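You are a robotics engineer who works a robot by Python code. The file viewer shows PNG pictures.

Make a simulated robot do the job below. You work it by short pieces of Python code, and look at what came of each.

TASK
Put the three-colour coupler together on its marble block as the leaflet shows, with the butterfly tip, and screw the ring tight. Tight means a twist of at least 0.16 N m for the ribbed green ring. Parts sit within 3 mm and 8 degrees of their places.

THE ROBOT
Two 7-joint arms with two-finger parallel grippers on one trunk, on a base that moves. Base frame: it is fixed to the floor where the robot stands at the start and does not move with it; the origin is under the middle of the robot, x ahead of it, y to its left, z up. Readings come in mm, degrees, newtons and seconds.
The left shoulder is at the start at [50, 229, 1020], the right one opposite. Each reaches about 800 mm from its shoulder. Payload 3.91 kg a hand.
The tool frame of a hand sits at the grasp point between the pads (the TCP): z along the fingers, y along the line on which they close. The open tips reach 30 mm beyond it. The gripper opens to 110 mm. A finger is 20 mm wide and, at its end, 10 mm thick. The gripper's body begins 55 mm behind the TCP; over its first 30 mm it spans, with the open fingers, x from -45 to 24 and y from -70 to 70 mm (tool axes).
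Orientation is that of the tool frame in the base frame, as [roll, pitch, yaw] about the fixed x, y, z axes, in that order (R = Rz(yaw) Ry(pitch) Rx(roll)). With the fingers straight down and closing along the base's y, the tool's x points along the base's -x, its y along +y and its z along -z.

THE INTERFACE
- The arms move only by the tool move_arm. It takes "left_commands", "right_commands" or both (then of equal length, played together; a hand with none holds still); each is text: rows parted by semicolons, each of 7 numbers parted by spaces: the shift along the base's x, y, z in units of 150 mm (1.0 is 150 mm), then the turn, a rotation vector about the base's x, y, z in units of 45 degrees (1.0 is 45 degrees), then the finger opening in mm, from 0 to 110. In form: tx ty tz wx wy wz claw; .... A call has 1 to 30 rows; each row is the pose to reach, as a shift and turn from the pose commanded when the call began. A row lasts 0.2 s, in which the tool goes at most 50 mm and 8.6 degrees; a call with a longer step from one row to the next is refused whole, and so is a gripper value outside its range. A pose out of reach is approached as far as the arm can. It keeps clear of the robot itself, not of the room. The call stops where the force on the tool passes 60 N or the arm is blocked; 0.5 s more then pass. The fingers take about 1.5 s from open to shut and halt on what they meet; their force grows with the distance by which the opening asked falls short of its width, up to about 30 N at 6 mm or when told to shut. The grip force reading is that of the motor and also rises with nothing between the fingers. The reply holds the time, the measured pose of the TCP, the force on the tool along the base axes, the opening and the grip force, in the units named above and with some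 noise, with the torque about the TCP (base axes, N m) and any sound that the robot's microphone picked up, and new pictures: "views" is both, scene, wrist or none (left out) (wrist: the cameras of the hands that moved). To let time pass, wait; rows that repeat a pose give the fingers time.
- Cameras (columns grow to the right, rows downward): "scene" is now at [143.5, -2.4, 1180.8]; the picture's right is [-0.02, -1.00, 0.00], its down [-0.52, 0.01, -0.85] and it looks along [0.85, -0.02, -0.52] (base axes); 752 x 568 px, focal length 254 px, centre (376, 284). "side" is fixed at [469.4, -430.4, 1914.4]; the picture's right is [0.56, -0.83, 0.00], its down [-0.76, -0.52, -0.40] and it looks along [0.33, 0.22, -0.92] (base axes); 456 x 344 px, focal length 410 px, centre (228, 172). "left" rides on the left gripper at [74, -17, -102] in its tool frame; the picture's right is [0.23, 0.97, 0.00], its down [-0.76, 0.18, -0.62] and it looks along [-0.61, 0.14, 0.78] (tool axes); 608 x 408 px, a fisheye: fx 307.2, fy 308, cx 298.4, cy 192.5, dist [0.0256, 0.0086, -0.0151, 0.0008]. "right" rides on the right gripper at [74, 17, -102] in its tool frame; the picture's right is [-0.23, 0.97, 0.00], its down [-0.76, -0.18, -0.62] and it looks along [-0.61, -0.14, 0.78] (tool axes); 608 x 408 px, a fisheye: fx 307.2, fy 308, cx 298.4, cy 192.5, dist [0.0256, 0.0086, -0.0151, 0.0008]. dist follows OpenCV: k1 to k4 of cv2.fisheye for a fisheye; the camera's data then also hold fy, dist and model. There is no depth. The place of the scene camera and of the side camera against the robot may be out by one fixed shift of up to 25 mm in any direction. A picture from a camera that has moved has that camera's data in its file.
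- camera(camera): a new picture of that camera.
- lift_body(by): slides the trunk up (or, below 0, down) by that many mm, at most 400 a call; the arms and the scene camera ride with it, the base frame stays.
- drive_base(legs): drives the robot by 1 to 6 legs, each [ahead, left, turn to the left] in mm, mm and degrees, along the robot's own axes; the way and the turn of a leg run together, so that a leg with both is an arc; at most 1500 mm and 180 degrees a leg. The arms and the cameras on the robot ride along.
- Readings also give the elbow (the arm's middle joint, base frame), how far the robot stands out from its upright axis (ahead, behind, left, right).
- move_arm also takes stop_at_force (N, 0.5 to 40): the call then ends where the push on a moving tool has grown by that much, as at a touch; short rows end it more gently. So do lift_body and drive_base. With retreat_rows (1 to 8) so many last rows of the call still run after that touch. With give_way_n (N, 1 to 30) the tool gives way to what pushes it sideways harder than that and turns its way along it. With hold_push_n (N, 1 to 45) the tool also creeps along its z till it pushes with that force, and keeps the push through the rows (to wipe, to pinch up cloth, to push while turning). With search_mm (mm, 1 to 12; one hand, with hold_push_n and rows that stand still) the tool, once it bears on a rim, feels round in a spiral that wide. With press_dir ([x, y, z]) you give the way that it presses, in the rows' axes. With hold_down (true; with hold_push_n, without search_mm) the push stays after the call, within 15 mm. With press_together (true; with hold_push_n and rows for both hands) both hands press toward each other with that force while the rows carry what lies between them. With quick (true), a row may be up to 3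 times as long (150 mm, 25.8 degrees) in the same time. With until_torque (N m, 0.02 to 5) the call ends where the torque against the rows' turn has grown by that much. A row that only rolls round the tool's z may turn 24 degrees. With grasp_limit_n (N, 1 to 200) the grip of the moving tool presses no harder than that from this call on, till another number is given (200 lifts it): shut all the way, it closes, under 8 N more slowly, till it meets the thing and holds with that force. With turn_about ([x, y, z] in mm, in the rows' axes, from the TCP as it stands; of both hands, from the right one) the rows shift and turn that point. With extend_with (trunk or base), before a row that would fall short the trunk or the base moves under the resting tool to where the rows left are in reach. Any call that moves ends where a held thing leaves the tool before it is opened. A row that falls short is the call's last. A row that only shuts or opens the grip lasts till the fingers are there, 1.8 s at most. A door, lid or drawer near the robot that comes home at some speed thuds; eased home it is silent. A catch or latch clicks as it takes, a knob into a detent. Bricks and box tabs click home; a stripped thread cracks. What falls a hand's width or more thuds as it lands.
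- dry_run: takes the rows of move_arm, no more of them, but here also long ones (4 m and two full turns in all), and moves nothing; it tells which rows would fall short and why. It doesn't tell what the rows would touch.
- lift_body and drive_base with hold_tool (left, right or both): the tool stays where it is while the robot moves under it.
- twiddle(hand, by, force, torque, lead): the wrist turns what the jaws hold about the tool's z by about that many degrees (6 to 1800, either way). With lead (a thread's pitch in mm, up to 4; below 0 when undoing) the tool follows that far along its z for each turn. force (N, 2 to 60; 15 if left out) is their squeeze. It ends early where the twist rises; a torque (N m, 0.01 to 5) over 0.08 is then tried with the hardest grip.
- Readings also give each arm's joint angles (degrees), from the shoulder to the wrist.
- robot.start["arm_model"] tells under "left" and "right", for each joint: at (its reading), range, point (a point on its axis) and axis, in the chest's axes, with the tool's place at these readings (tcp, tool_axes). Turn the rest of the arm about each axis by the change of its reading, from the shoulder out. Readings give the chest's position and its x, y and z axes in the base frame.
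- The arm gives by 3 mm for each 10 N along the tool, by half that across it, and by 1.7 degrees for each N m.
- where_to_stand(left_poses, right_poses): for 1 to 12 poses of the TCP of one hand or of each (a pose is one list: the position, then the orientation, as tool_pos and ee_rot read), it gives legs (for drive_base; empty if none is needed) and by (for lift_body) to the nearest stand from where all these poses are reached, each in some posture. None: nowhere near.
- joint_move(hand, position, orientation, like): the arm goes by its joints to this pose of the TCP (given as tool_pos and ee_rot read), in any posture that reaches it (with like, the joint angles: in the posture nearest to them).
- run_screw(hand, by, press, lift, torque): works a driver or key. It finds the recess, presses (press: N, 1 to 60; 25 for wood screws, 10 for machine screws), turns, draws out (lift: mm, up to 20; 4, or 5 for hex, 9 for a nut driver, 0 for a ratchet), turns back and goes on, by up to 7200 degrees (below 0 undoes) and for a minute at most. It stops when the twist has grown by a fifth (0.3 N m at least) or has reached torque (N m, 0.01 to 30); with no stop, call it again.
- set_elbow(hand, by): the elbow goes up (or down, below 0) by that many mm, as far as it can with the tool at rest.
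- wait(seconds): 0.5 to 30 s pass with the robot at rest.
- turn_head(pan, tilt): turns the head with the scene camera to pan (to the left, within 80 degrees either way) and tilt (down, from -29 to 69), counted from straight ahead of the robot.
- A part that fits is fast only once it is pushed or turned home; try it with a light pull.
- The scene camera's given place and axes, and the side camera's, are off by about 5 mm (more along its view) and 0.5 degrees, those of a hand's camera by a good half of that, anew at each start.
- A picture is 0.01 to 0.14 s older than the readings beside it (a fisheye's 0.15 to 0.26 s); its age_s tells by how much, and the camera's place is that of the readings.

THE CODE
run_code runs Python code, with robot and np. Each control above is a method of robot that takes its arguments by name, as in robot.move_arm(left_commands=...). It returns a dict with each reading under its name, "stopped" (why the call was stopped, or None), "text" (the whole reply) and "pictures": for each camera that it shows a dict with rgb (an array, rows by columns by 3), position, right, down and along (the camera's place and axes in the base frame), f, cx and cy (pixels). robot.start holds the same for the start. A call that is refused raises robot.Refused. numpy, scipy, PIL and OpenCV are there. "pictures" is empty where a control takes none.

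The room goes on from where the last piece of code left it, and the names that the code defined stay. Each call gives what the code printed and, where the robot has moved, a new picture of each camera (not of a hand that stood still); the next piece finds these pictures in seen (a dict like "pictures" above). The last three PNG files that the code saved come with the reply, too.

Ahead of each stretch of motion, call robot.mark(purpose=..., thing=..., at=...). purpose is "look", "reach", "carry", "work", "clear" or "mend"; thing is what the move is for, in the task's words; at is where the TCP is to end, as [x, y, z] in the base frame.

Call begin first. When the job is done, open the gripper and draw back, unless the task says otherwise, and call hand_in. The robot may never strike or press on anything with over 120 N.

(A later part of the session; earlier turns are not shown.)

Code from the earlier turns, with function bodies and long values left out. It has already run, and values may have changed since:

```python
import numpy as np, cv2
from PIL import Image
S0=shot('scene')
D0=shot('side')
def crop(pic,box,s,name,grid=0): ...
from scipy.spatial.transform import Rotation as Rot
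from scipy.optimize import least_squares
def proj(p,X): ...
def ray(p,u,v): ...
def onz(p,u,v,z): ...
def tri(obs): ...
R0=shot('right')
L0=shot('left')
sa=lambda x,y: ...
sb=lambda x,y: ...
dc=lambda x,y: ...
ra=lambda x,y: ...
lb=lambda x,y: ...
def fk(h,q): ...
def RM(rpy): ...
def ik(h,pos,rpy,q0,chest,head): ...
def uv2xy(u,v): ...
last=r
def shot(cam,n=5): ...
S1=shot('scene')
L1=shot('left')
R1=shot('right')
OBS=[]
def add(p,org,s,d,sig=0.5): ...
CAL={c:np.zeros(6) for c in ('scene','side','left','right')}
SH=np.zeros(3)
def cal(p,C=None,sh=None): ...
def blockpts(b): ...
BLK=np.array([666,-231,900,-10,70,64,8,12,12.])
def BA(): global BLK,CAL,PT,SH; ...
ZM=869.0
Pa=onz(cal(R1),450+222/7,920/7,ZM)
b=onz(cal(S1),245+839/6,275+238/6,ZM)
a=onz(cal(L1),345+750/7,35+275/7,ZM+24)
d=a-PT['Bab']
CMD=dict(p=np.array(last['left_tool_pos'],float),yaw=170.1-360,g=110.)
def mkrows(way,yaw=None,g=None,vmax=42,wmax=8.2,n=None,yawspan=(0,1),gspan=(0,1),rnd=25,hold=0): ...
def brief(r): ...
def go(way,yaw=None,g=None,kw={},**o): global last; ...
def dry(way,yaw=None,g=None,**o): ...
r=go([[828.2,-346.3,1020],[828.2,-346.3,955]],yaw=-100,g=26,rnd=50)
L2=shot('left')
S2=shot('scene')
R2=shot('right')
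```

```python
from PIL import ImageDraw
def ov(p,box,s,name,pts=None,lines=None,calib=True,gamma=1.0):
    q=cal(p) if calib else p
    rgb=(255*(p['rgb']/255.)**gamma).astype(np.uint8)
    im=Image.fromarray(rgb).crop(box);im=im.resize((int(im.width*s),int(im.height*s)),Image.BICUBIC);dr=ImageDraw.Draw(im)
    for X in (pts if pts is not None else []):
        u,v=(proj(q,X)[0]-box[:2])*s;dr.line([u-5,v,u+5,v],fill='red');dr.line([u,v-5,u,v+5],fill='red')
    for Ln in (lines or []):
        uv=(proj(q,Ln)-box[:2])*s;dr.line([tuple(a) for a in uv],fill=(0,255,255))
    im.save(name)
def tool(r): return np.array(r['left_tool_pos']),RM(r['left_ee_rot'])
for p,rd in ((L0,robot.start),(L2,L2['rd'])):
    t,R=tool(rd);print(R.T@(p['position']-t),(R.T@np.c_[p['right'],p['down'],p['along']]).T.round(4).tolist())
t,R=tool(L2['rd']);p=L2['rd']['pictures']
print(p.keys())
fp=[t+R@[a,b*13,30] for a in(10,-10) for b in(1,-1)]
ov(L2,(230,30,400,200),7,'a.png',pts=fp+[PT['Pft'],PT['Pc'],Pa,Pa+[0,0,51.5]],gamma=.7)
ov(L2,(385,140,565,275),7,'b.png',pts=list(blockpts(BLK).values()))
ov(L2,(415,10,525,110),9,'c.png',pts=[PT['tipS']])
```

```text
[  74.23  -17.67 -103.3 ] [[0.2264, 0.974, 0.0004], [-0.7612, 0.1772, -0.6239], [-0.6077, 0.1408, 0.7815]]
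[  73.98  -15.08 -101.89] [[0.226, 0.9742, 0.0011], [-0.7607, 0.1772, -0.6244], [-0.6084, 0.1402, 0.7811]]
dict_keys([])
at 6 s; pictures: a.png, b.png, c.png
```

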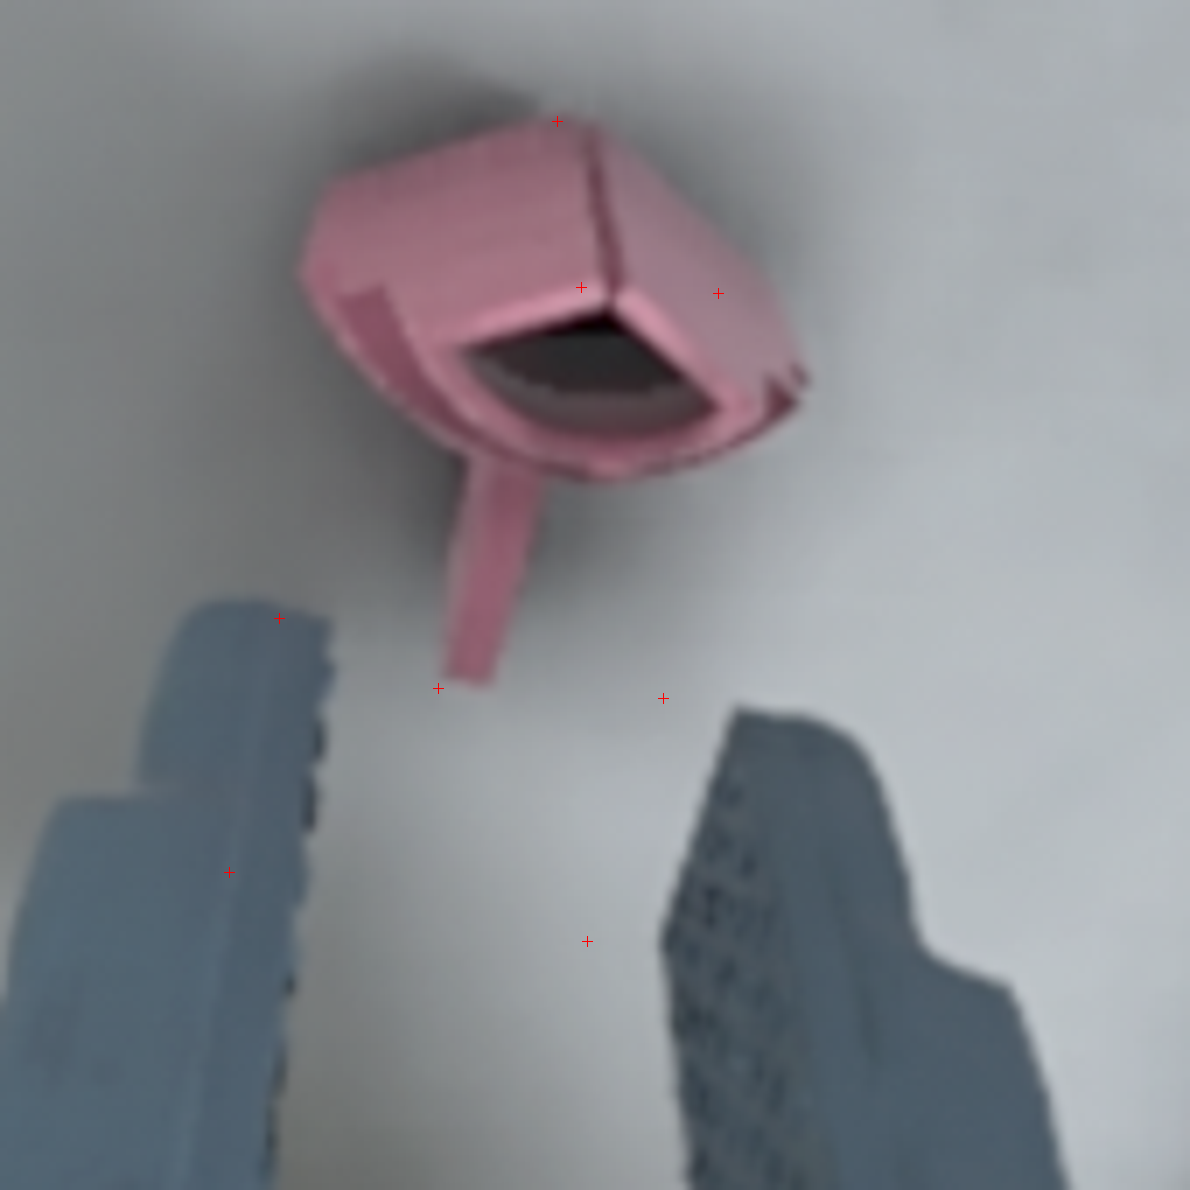

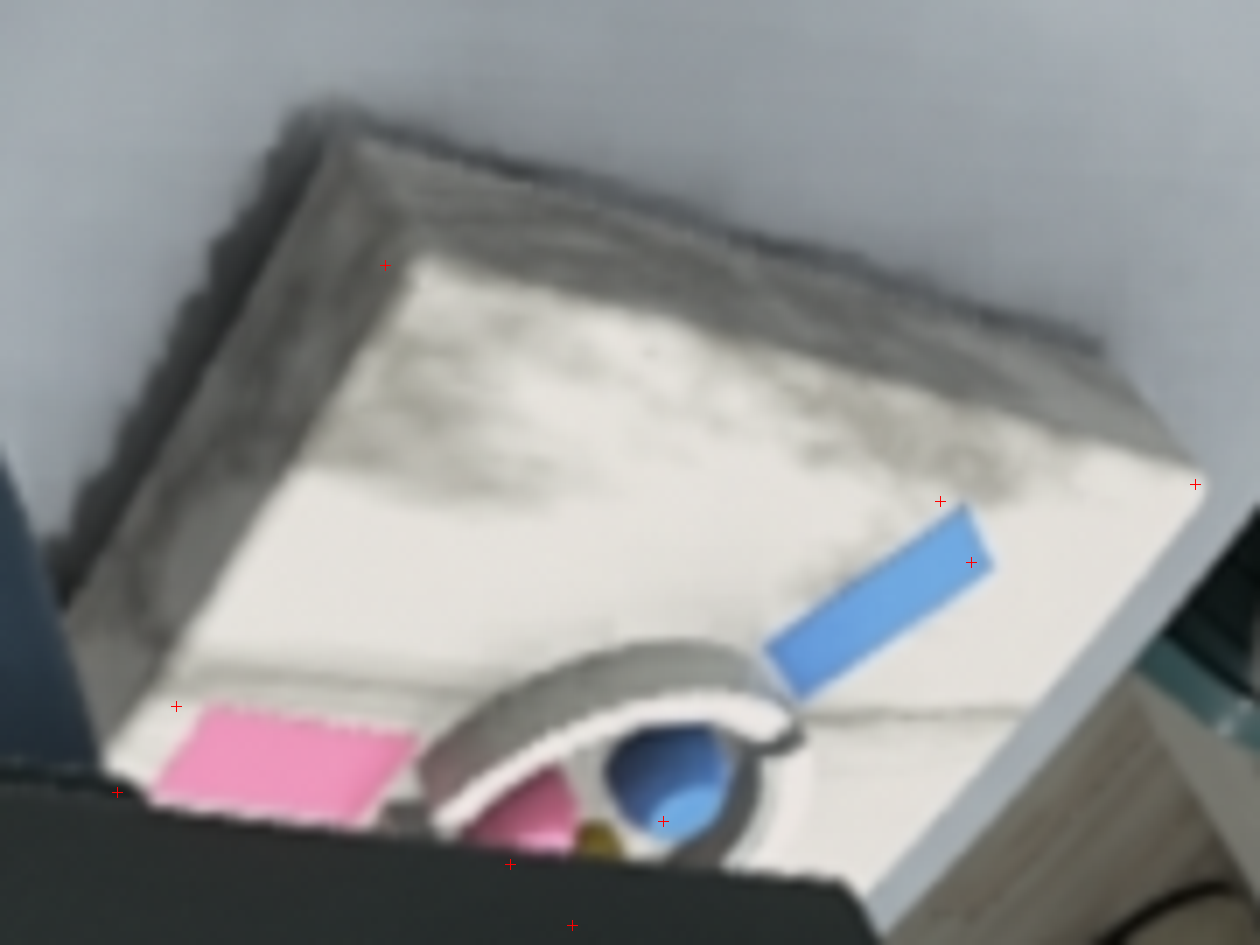

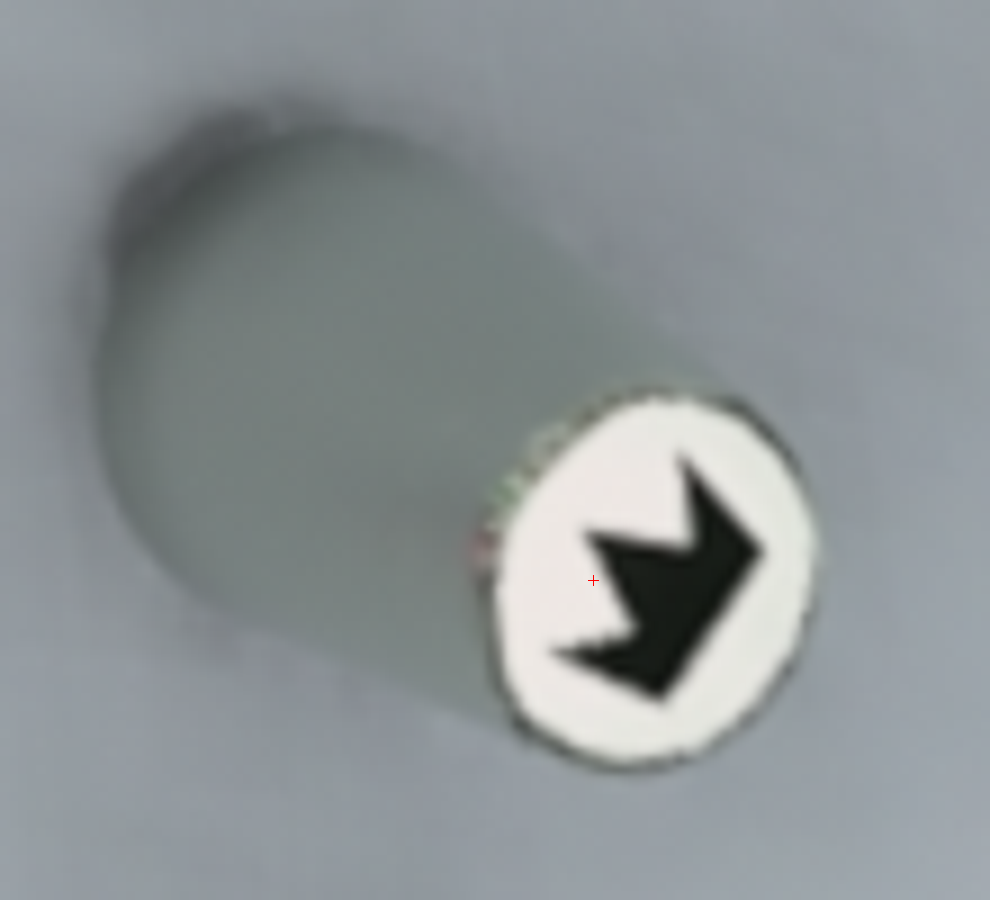

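```python
print(seen['left']['position'],L2['position'],L2['sd'],[x['pictures']['left']['position'] for x in L2['r']])
print(L2['rd']['text'])
ov(L1,(150,85,210,150),14,'a.png',gamma=.6)
ov(L1,(385,140,445,205),14,'b.png',gamma=.6)
```

```text
[ 830.9 -421.8 1057. ] [ 830.9 -421.8 1057. ] [0. 0. 0.] [array([ 830.9, -421.8, 1057. ]), array([ 830.9, -421.8, 1057. ]), array([ 830.9, -421.8, 1057. ]), array([ 830.9, -421.8, 1057. ]), array([ 830.9, -421.8, 1057. ])]
t: 5.8
left_tool_pos: [829.0, -346.6, 954.9]
left_ee_rot: [-179.7, -0.1, -99.7]
left_ft_force: [-0.8, -0.4, -0.2]
left_torque: [0.0, 0.01, 0.03]
left_grip_width: 26.0
left_grasp_force: 0.0
left_joint angles: [120.6, -4.4, -123.3, 54.7, -44.9, 83.0, -42.8]
left_elbow: [651.7, -101.7, 1168.3]
right_tool_pos: [622.3, -592.1, 1138.5]
right_ee_rot: [180.0, 0.0, 170.0]
right_ft_force: [-1.1, 0.3, -0.6]
right_torque: [-0.01, -0.01, 0.0]
right_grip_width: 110.4
right_grasp_force: 0.0
right_joint angles: [-14.7, 136.2, 41.9, 91.5, -43.5, 103.9, -149.0]
right_elbow: [352.5, -684.9, 1240.9]
left joints allow a turn about the tool's z of: [130.0, -220.0]
trunk travel left (down, up): [-240.0, 263.0]
robot x, y, heading: [304.5, -234.6, -10.0]
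stands out: [593.0, 295.0, 295.0, 508.0]
chest position: [302.8, -234.4, 1020.2]
chest axes: [[0.985, -0.1726, 0.0], [0.1726, 0.985, -0.0001], [0.0, 0.0001, 1.0]]
head pan, tilt: [-1.2, 31.4]
at 6 s; pictures: a.png, b.png
```

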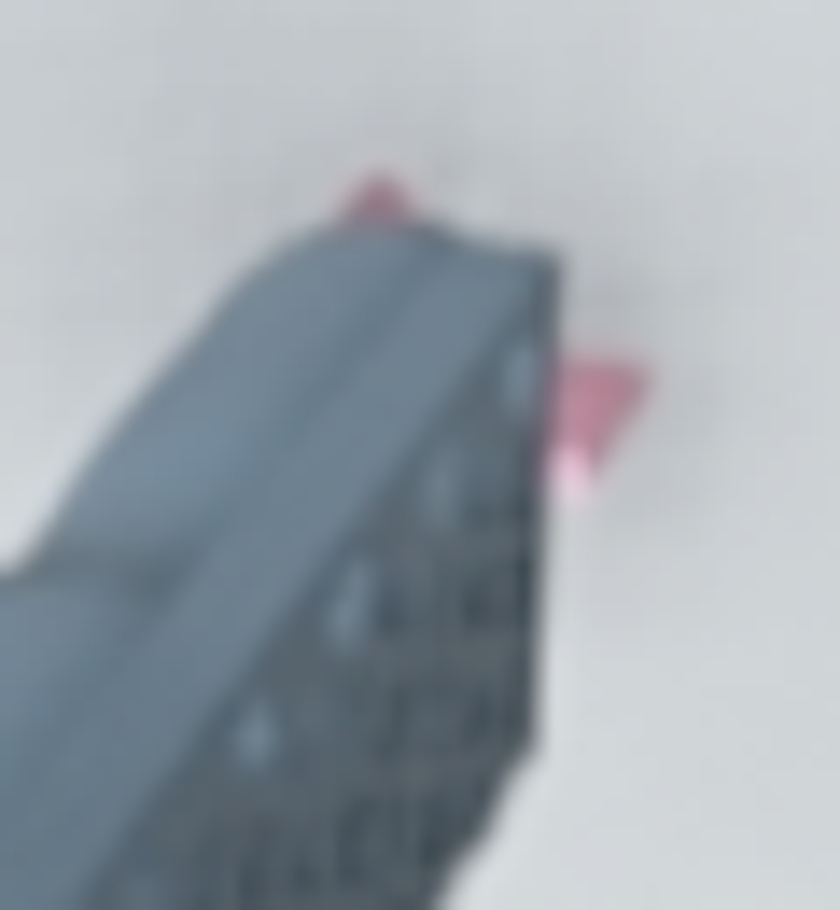

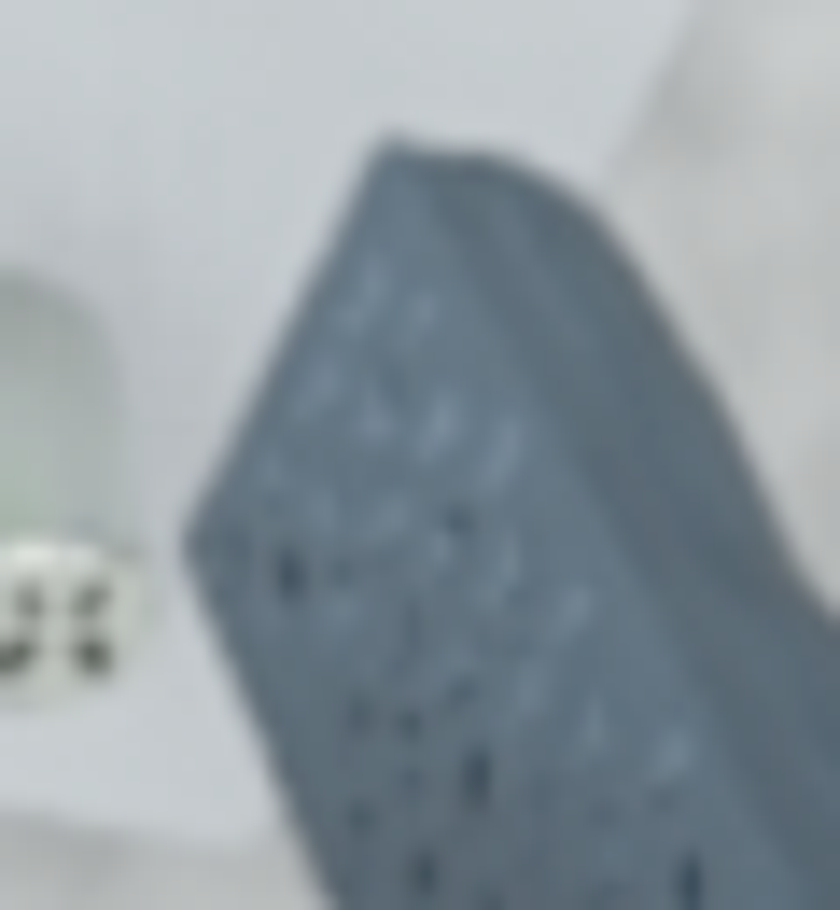

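```python
AC=np.array([[0.2262,0.9741,0.0007],[-0.761,0.1772,-0.6241],[-0.608,0.1405,0.7813]]).T
U,_,Vt=np.linalg.svd(AC);AC=U@Vt;TC=np.array([74,-17,-102.])
def ctool(p):
    A=np.c_[p['right'],p['down'],p['along']];U,_,Vt=np.linalg.svd(A);R=U@Vt@AC.T
    return p['position']-R@TC,R
FOBS=[(L1,1,-1,110,150+565/14,85+245/14),(L1,-1,-1,110,150+542/14,85+748/14),(L1,1,1,110,385+387/14,140+128/14),(L1,-1,1,110,385+180/14,140+542/14),
(L2,1,-1,26,230+333/7,30+620/7),(L2,1,1,26,230+738/7,30+705/7),(L2,-1,1,26,230+659/7,30+940/7)]
add(L2,(385,140),7,dict(BR=(415,250),FR=(1214,476),b1=(965,504),b2=(995,567),pR=(211,704),pegB=(688,815),b4=(763,650),b3=(799,702),p3=(423,737)))
add(S1,(245,275),6,dict(b4=(656,704),b3=(612,767),y3=(345,711),y4=(369,775)))
add(L2,(415,10),9,dict(tipS=(657,580)))
add(L2,(230,30),7,dict(Pft=(468,683)),1.0)
def blockpts(b):
    x,y,z,yaw,hw,lr,lw,pr,ph,li=b;d={}
    Rs={a:RM([0,0,yaw+a]) for a in(0,120,240)};c=np.array([x,y,z])
    def P(a,r,t,h=0): return c+Rs[a]@[r,t,h]
    d.update(FL=P(0,-hw,hw),FR=P(0,-hw,-hw),BL=P(0,hw,hw),BR=P(0,hw,-hw),pL=P(0,lr,lw),pR=P(0,lr,-lw),y1=P(120,lr,lw),y2=P(120,lr,-lw),b1=P(240,lr,lw),b2=P(240,lr,-lw),pegP=P(0,pr,0,ph),pegY=P(120,pr,0,ph),pegB=P(240,pr,0,ph))
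    for n,a in(('p',0),('y',120),('b',240)): d[n+'3']=P(a,li,-lw);d[n+'4']=P(a,li,lw)
    return d
BLK=np.r_[BLK[:9],32];FG=np.array([10,0,30.])
def BA(show=True):
    global CAL,SH,BLK,PT,FG
    bn=blockpts(BLK);free=sorted({o[0] for o in OBS if o[0] not in bn and sum(k[0]==o[0] for k in OBS)>1})
    X0=[tri([(cal(o[1]),o[2],o[3]) for o in OBS if o[0]==k])[0] for k in free]
    cams=list(CAL);use=[o for o in OBS if o[0] in bn or o[0] in free]
    views=list({id(o[1]):o[1] for o in use}.values());nv=len(views);o0=40+3*nv
    def un(x):
        C={c:x[6*i:6*i+6] for i,c in enumerate(cams)};d=blockpts(x[27:37]);d.update({k:x[o0+3*i:o0+3+3*i] for i,k in enumerate(free)});return C,x[24:27],x[27:37],d,x[37:40]
    def f(x):
        C,sh,b,d,fg=un(x);cc={};res=[]
        for i,p in enumerate(views):
            cc[id(p)]=cal(p,C,sh);cc[id(p)]['position']=cc[id(p)]['position']+x[40+3*i:43+3*i]
        for k,p,u,v,sg in use: res+=list((proj(cc[id(p)],d[k])[0]-[u,v])/sg)
        for p,sx,sy,w,u,v in FOBS:
            t,R=ctool(p);res+=list((proj(cal(p,C,sh),t+R@[sx*fg[0],sy*(w/2+fg[1]),fg[2]])[0]-[u,v])/.5)
        for c in cams: res+=list(C[c]/(np.array([4,4,7,.4,.4,.4]) if c in('scene','side') else np.array([2,2,3,.25,.25,.25])))
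        return np.r_[res,sh/15,(fg-[10,0,30])/[.7,.7,.7],x[40:o0]/0.4]
    s=least_squares(f,np.r_[np.concatenate([CAL[c] for c in cams]),SH,BLK,FG,np.zeros(3*nv),np.ravel(X0)],loss='soft_l1',f_scale=2)
    CAL,SH,BLK,PT,FG=un(s.x);sd=np.sqrt(np.diag(np.linalg.inv(s.jac.T@s.jac)))
    print('rms',np.sqrt(np.mean(s.fun**2)));print(CAL,SH,FG);print('left sd',sd[12:18]);print('blk',BLK,sd[27:37])
    print('finger res',s.fun[2*len(use):2*len(use)+2*len(FOBS)]*.5)
    print('view offs',[(p['cam'],x.round(1).tolist()) for p,x in zip(views,s.x[40:o0].reshape(-1,3)) if p['cam']=='left'])
    if show:
        for k in free: print(k,PT[k])
    for i,o in enumerate(use):
        if np.hypot(*s.fun[2*i:2*i+2])>2.5: print('out',o[0],o[1]['cam'],s.fun[2*i:2*i+2]*o[4])
BA()
print(ctool(L2)[0],ctool(L1)[0],ctool(L0)[0])
```

```text
rms 0.7369044804973585
{'scene': array([ 0.51,  0.42,  6.09,  0.07,  0.36, -0.11]), 'side': array([-1.3 , -0.51, -1.74, -0.16, -0.33,  0.06]), 'left': array([-2.1 ,  1.04,  2.68, -0.1 ,  0.08,  0.05]), 'right': array([-2.56,  0.93, -7.3 , -0.04, -0.17, -0.23])} [15.26 14.45 -8.65] [ 9.79  0.95 30.22]
left sd [0.24 0.57 0.81 0.14 0.07 0.07]
blk [ 671.06 -232.59  897.69   -9.81   69.59   62.      7.76   12.12   10.85   31.01] [0.59 0.5  1.01 0.13 0.18 0.21 0.16 0.28 0.42 0.23]
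finger res [-0.14  0.23 -0.19  0.1  -0.2   0.21 -0.17  0.53  0.24 -0.24 -0.09 -0.19  0.11 -0.48]
view offs [('left', [-0.0, 0.1, -0.0]), ('left', [0.2, 0.2, 0.1]), ('left', [-0.1, -0.2, -0.1])]
Bab [716.65 -17.56 872.77]
Bat [716.76 -17.69 924.01]
Bc1 [703.87   0.03 872.58]
Bc2 [737.91 -17.22 873.61]
Pc [ 806.3  -368.42  871.2 ]
Pfb [ 828.61 -339.63  871.81]
Pft [ 829.48 -339.97  895.69]
Yfb [ 824.28 -252.56  872.36]
Yft [ 825.19 -253.3   895.57]
ring [816.43 -75.62 888.57]
tipB [917.52 -38.92 915.3 ]
tipS [ 734.76 -390.64  915.39]
out Bat left [ 1.25 -0.2 ]
out BR left [0.68 1.65]
out FR left [0.74 1.12]
[ 827.16 -346.22  954.81] [ 716.26 -191.43 1188.51] [ 400.23  112.07 1188.68]
at 6 s; pictures: none, as the robot has not moved
```

```python
ZM=872.3
q=cal(L2);t,R=ctool(L2)
def w(x,y,z): return onz(q,230+x/7,30+y/7,z)
A=w(610,305,ZM+51.5);B=w(460,349,ZM+51.5);C=w(722,407,ZM+51.5);F1=w(443,678,ZM+24);F2=w(493,688,ZM+24);F3=w(548,480,ZM+24);Ab=w(590,118,ZM);C1=w(325,188,ZM);C2=w(755,278,ZM);C1t=w(298,268,ZM+24);C2t=w(812,378,ZM+24);At=w(618,275,ZM+51.5)
for n in 'A B C F1 F2 F3 Ab At C1 C2 C1t C2t'.split(): print(n,eval(n),R.T@(eval(n)-t))
ang=lambda d:np.degrees(np.arctan2(d[1],d[0]))
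print(ang((F1+F2)/2-A),ang(F2-F3),ang(B-C)+90,ang(C1-C2)+90)
```

```text
A [ 822.98 -380.67  923.8 ] [34.62 -1.53 31.07]
B [ 832.12 -377.14  923.8 ] [29.6  -9.94 31.11]
C [ 815.28 -374.44  923.8 ] [29.78  7.12 31.01]
F1 [ 831.82 -340.15  896.3 ] [-6.84 -3.25 58.52]
F2 [ 827.68 -339.48  896.3 ] [-6.81  0.95 58.5 ]
F3 [ 824.53 -358.02  896.3 ] [12.    0.92 58.52]
Ab [ 822.16 -382.09  872.3 ] [36.1  -0.68 82.56]
At [ 822.65 -382.66  923.8 ] [36.64 -1.54 31.07]
C1 [ 844.04 -374.69  872.3 ] [ 25.11 -20.99  82.66]
C2 [ 806.83 -369.1   872.3 ] [25.88 16.62 82.46]
C1t [ 844.41 -374.21  896.3 ] [ 24.61 -21.41  58.66]
C2t [ 804.95 -368.08  896.3 ] [25.23 18.53 58.44]
80.59425813239345 80.3640115102835 80.88054501762274 81.45706334431978
at 6 s; pictures: none, as the robot has not moved
```

```python
def circ(c,r,z,a0=0,a1=360,n=61): a=np.radians(np.linspace(a0,a1,n));return np.c_[c[0]+r*np.cos(a),c[1]+r*np.sin(a),np.full(n,z)]
c=BLK[:3];bp=blockpts(BLK)
Ls=[circ(c,29,c[2]),circ(c,29,c[2]+8),circ(c,23.5,c[2]+8)]+[circ(bp[k],4.5,c[2]+11) for k in('pegP','pegY','pegB')]+[circ(bp[k],7.5,c[2]) for k in('pegP','pegY','pegB')]
ov(S1,(295,352,362,417),16,'a.png',lines=Ls)
ov(L2,(435,220,510,270),14,'b.png',lines=Ls)
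ov(R1,(545,0,595,50),16,'c.png',lines=Ls)
```

```text
at 6 s; pictures: a.png, b.png, c.png
```

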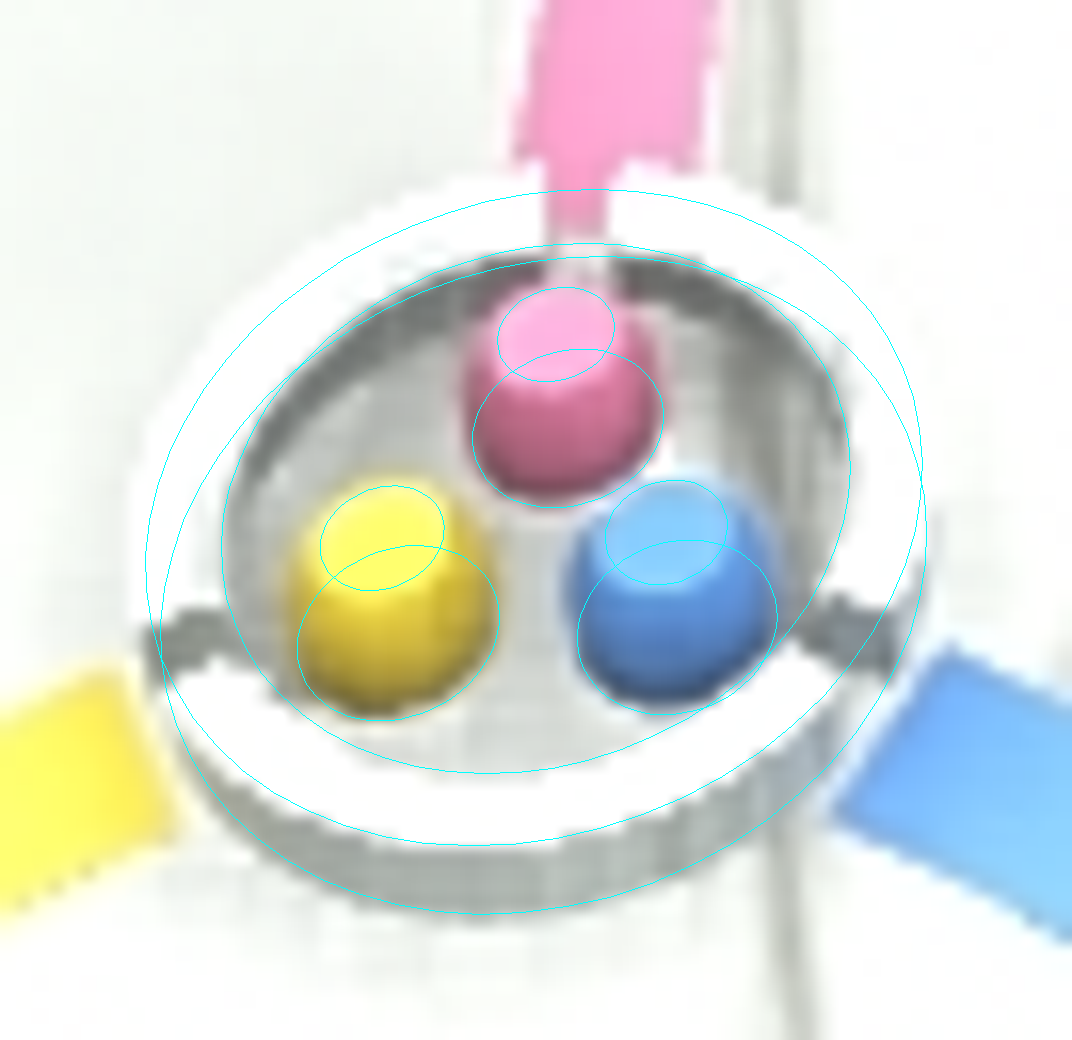

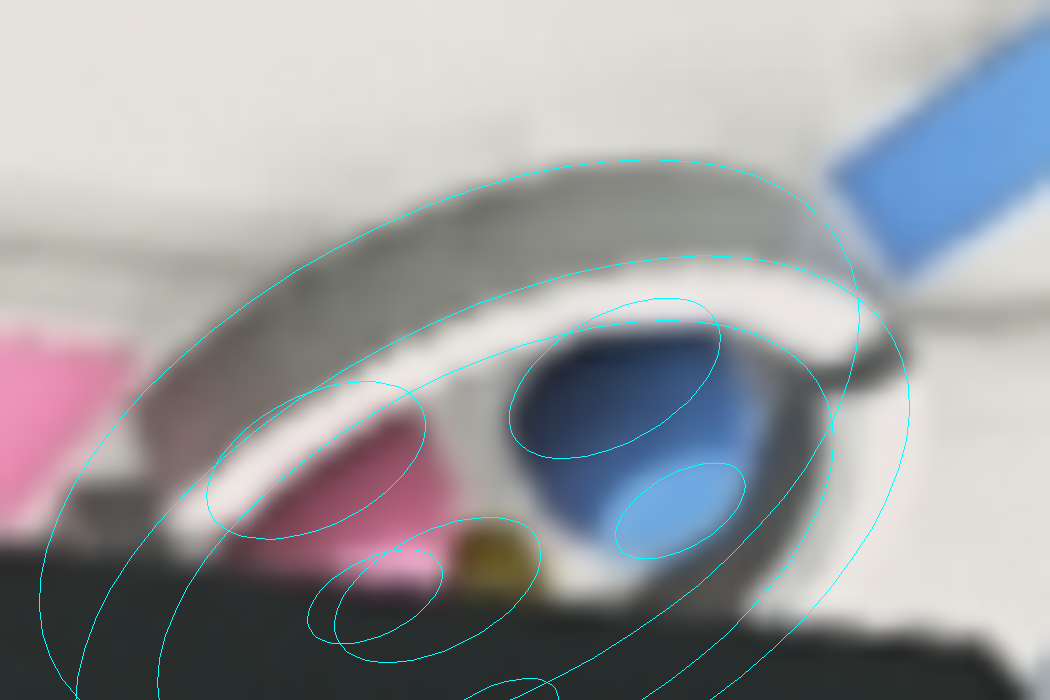

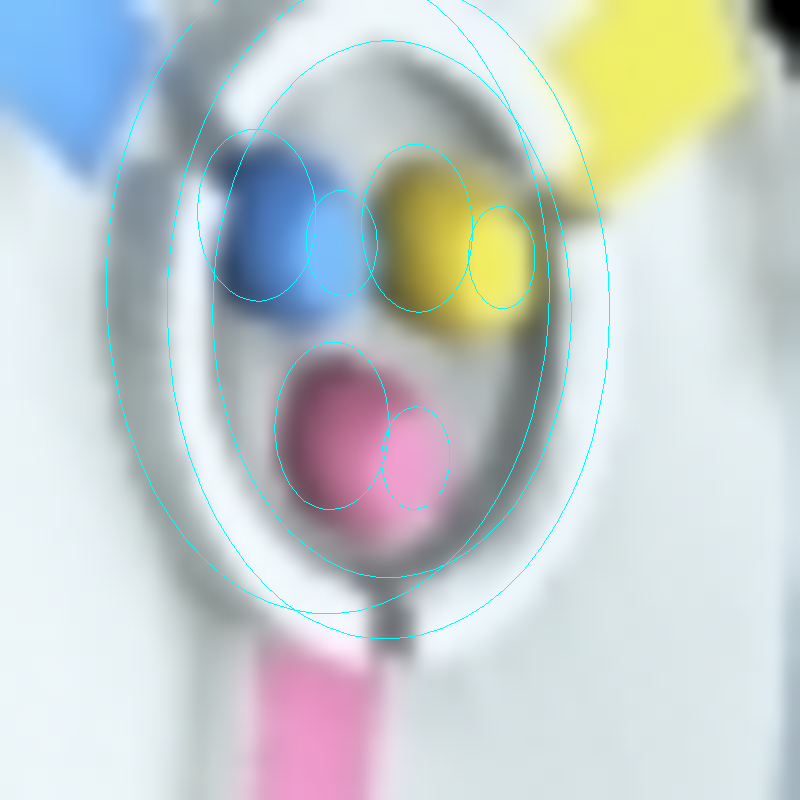

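```python
robot.mark(purpose="reach",thing="pink coupler segment",at=[829.2,-348.8,913.8])
def grip(g,**kw):
    global last
    r=robot.move_arm(left_commands="0 0 0 0 0 0 %.1f"%g,**kw);CMD['g']=g;last=r;brief(r);return r
r=go([[829.2,-348.8,913.8]],yaw=-99.7,g=16,n=4)
L3=shot('left');t,R=ctool(L3);print('tool',t,ang(R[:,0]))
e=np.array([np.cos(np.radians(80.6)),np.sin(np.radians(80.6)),0]);APX=np.array([822.5,-383.2,ZM]);print('apex in tool',R.T@(APX-t),'fin end',R.T@(APX+44*e-t))
ov(L3,(220,20,420,240),5,'a.png',pts=[A,B,C,F1,F2,Ab,C1t,C2t],gamma=.7)
```

```text
stopped: None
t 7.2; left_tool_pos [829.2, -349.3, 914.6]; left_ee_rot [-179.8, -0.1, -99.7]; left_ft_force [-0.6, -0.8, 0.1]; left_torque [-0.03, 0.01, 0.0]; left_grip_width 15.5; left_grasp_force 0.1; left_joint angles [117.9, -4.8, -126.0, 57.1, -45.2, 77.7, -42.1]; left_elbow [659.2, -108.5, 1150.7]; chest position [302.8, -234.4, 1020.0]; 
>> left joints allow a turn about the tool's z of: [130.0, -220.0]
rows 4 cmd {'p': array([ 829.2, -348.8,  913.8]), 'yaw': -99.7, 'g': 16} err [ 0.  -0.5  0.8]
tool [ 828.57 -349.05  913.12] -99.61657954947368
apex in tool [34.57  0.44 40.92] fin end [-9.43  0.61 40.8 ]
at 7 s; pictures: scene, left, side, a.png
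```

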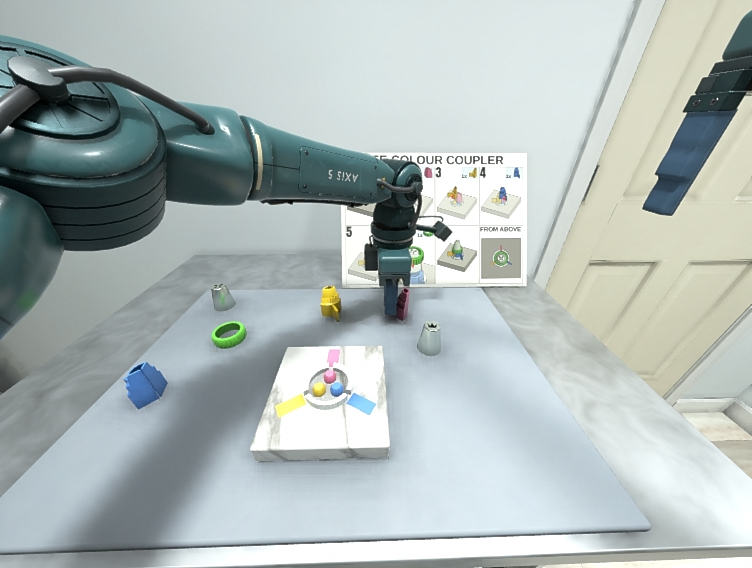

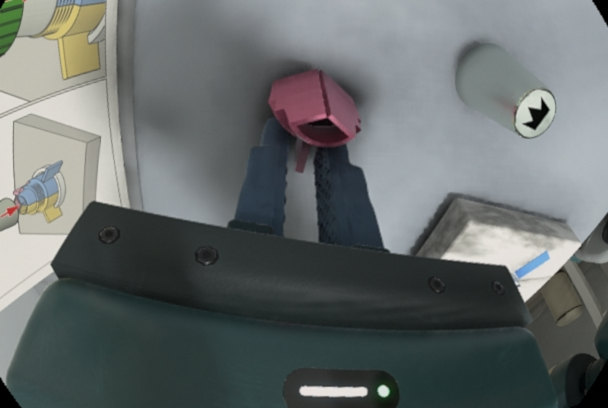

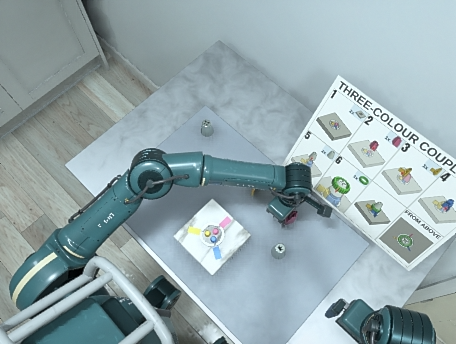

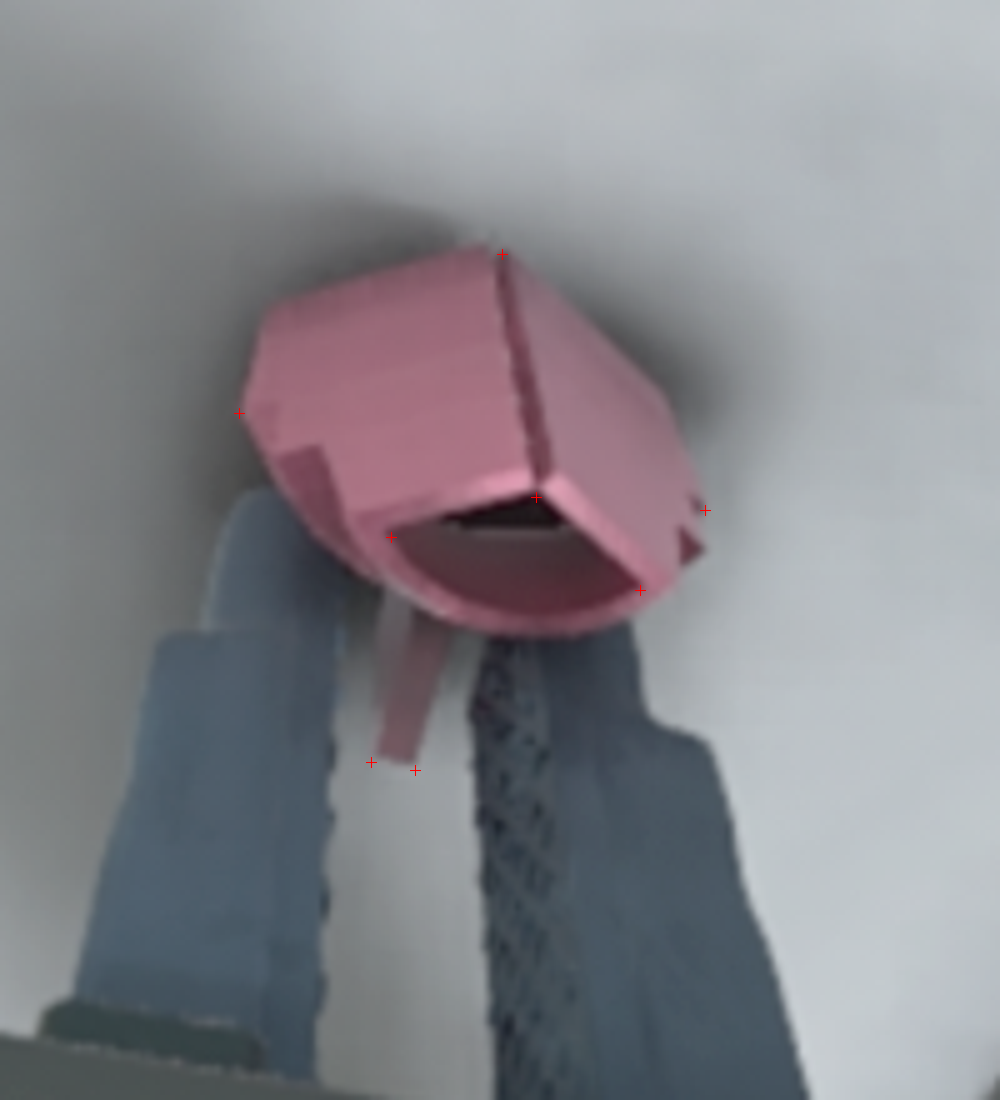

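```python
r=grip(0)
L4=shot('left')
ov(L4,(220,20,420,240),5,'a.png',pts=[A,B,C,F1,F2,Ab,C1t,C2t],gamma=.7)
if r['left_grasp_force']>10:
    robot.mark(purpose="carry",thing="pink coupler segment",at=[705.2,-238.5,938.6])
    r=go([[829.2,-348.8,990],[705.3,-238.4,990],[705.3,-238.4,960]],yaw=-189.8,yawspan=(.15,.95),rnd=40)
    L5=shot('left');S5=shot('scene');R5=shot('right');t,R=ctool(L5);print('tool',t,ang(R[:,0]))
    ov(L5,(130,0,490,240),3.5,'b.png',pts=list(blockpts(BLK).values()),lines=Ls[:3],gamma=.8)
    ov(S5,(270,290,390,425),8,'c.png',pts=list(blockpts(BLK).values()))
```

```text
stopped: None
t 7.8; left_tool_pos [829.2, -349.3, 914.7]; left_ee_rot [-179.8, -0.1, -99.7]; left_ft_force [-0.4, -0.4, 0.7]; left_torque [-0.01, 0.01, 0.0]; left_grip_width 2.8; left_grasp_force 29.6; left_joint angles [117.9, -4.8, -126.0, 57.1, -45.2, 77.7, -42.0]; left_elbow [659.2, -108.5, 1150.7]; chest position [302.8, -234.4, 1020.0]; 
>> left_mean force: [-0.18, -0.02, -0.28]
>> right_mean force: [0.35, 0.06, 0.09]
>> left joints allow a turn about the tool's z of: [130.0, -220.0]
stopped: None
t 11.3; left_tool_pos [704.3, -239.1, 961.7]; left_ee_rot [-179.8, 0.2, 170.2]; left_ft_force [-0.4, -0.2, -0.6]; left_torque [0.0, 0.01, 0.02]; left_grip_width 2.8; left_grasp_force 30.2; left_joint angles [127.3, 24.6, -109.7, 104.5, -57.8, 80.2, -108.6]; left_elbow [642.8, 50.4, 1191.7]; chest position [302.8, -234.4, 1020.4]; 
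>> left joints allow a turn about the tool's z of: [70.0, -310.0]
rows 16 cmd {'p': array([ 705.3, -238.4,  960. ]), 'yaw': -189.8, 'g': 0} err [-1.  -0.7  1.7]
tool [ 704.3  -239.87  960.5 ] 170.43008118338716
at 11 s; pictures: scene, left, side, a.png, b.png, c.png
```

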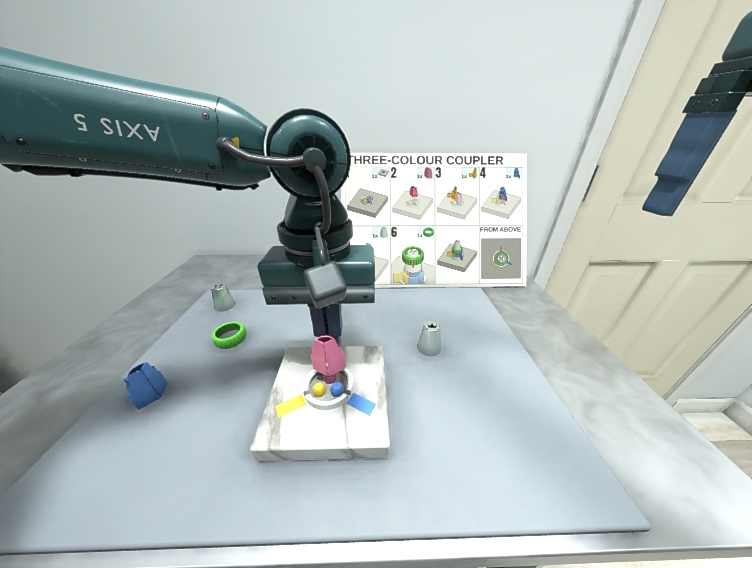

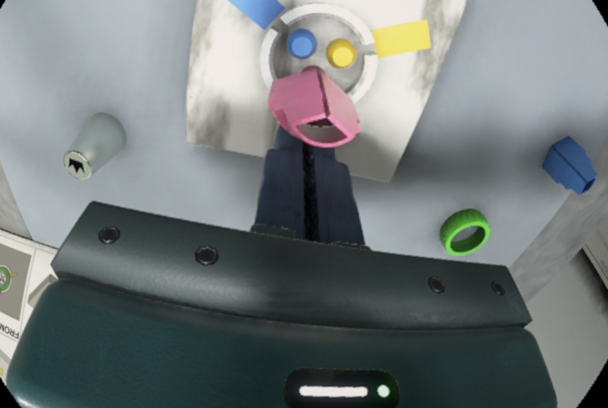

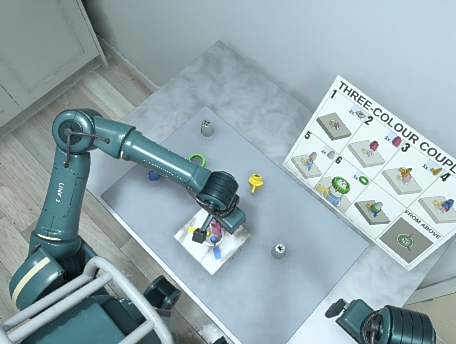

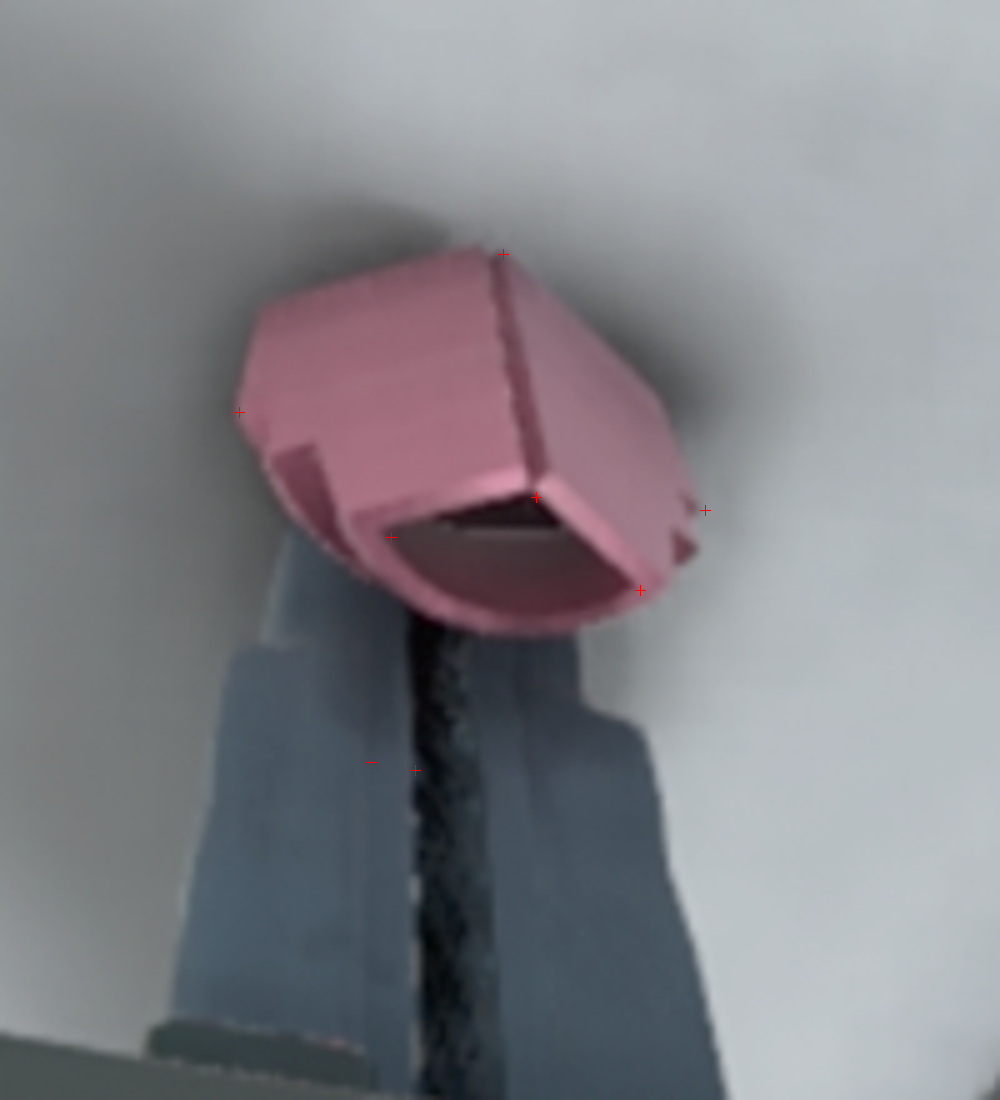

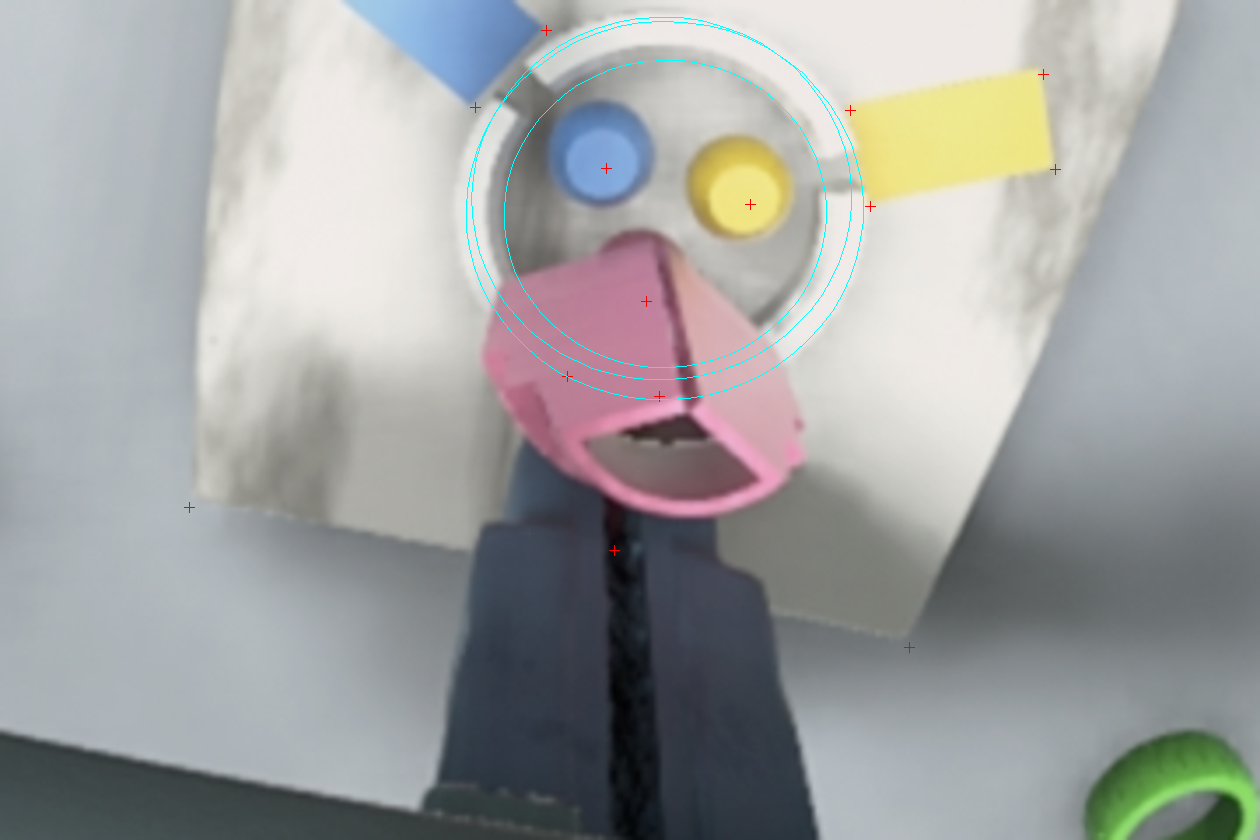

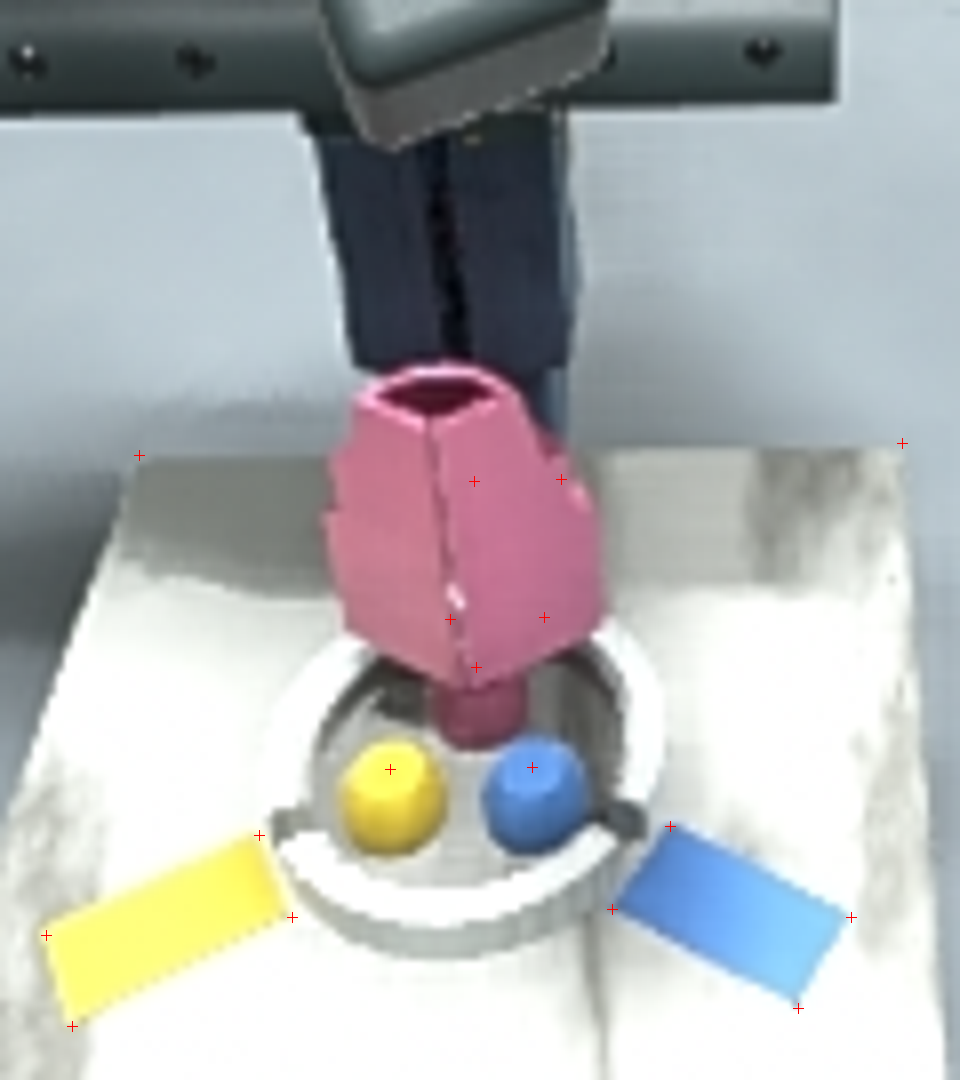

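```python
bp=blockpts(BLK)
ov(L5,(250,0,440,100),7,'a.png',pts=list(bp.values()))
ov(L5,(170,125,410,200),5,'b.png',pts=list(bp.values()))
ov(L5,(425,125,608,265),7,'c.png',pts=[PT[k] for k in('Bab','Bat','Bc1','Bc2','ring')],gamma=.7)
```

```text
at 11 s; pictures: a.png, b.png, c.png
```

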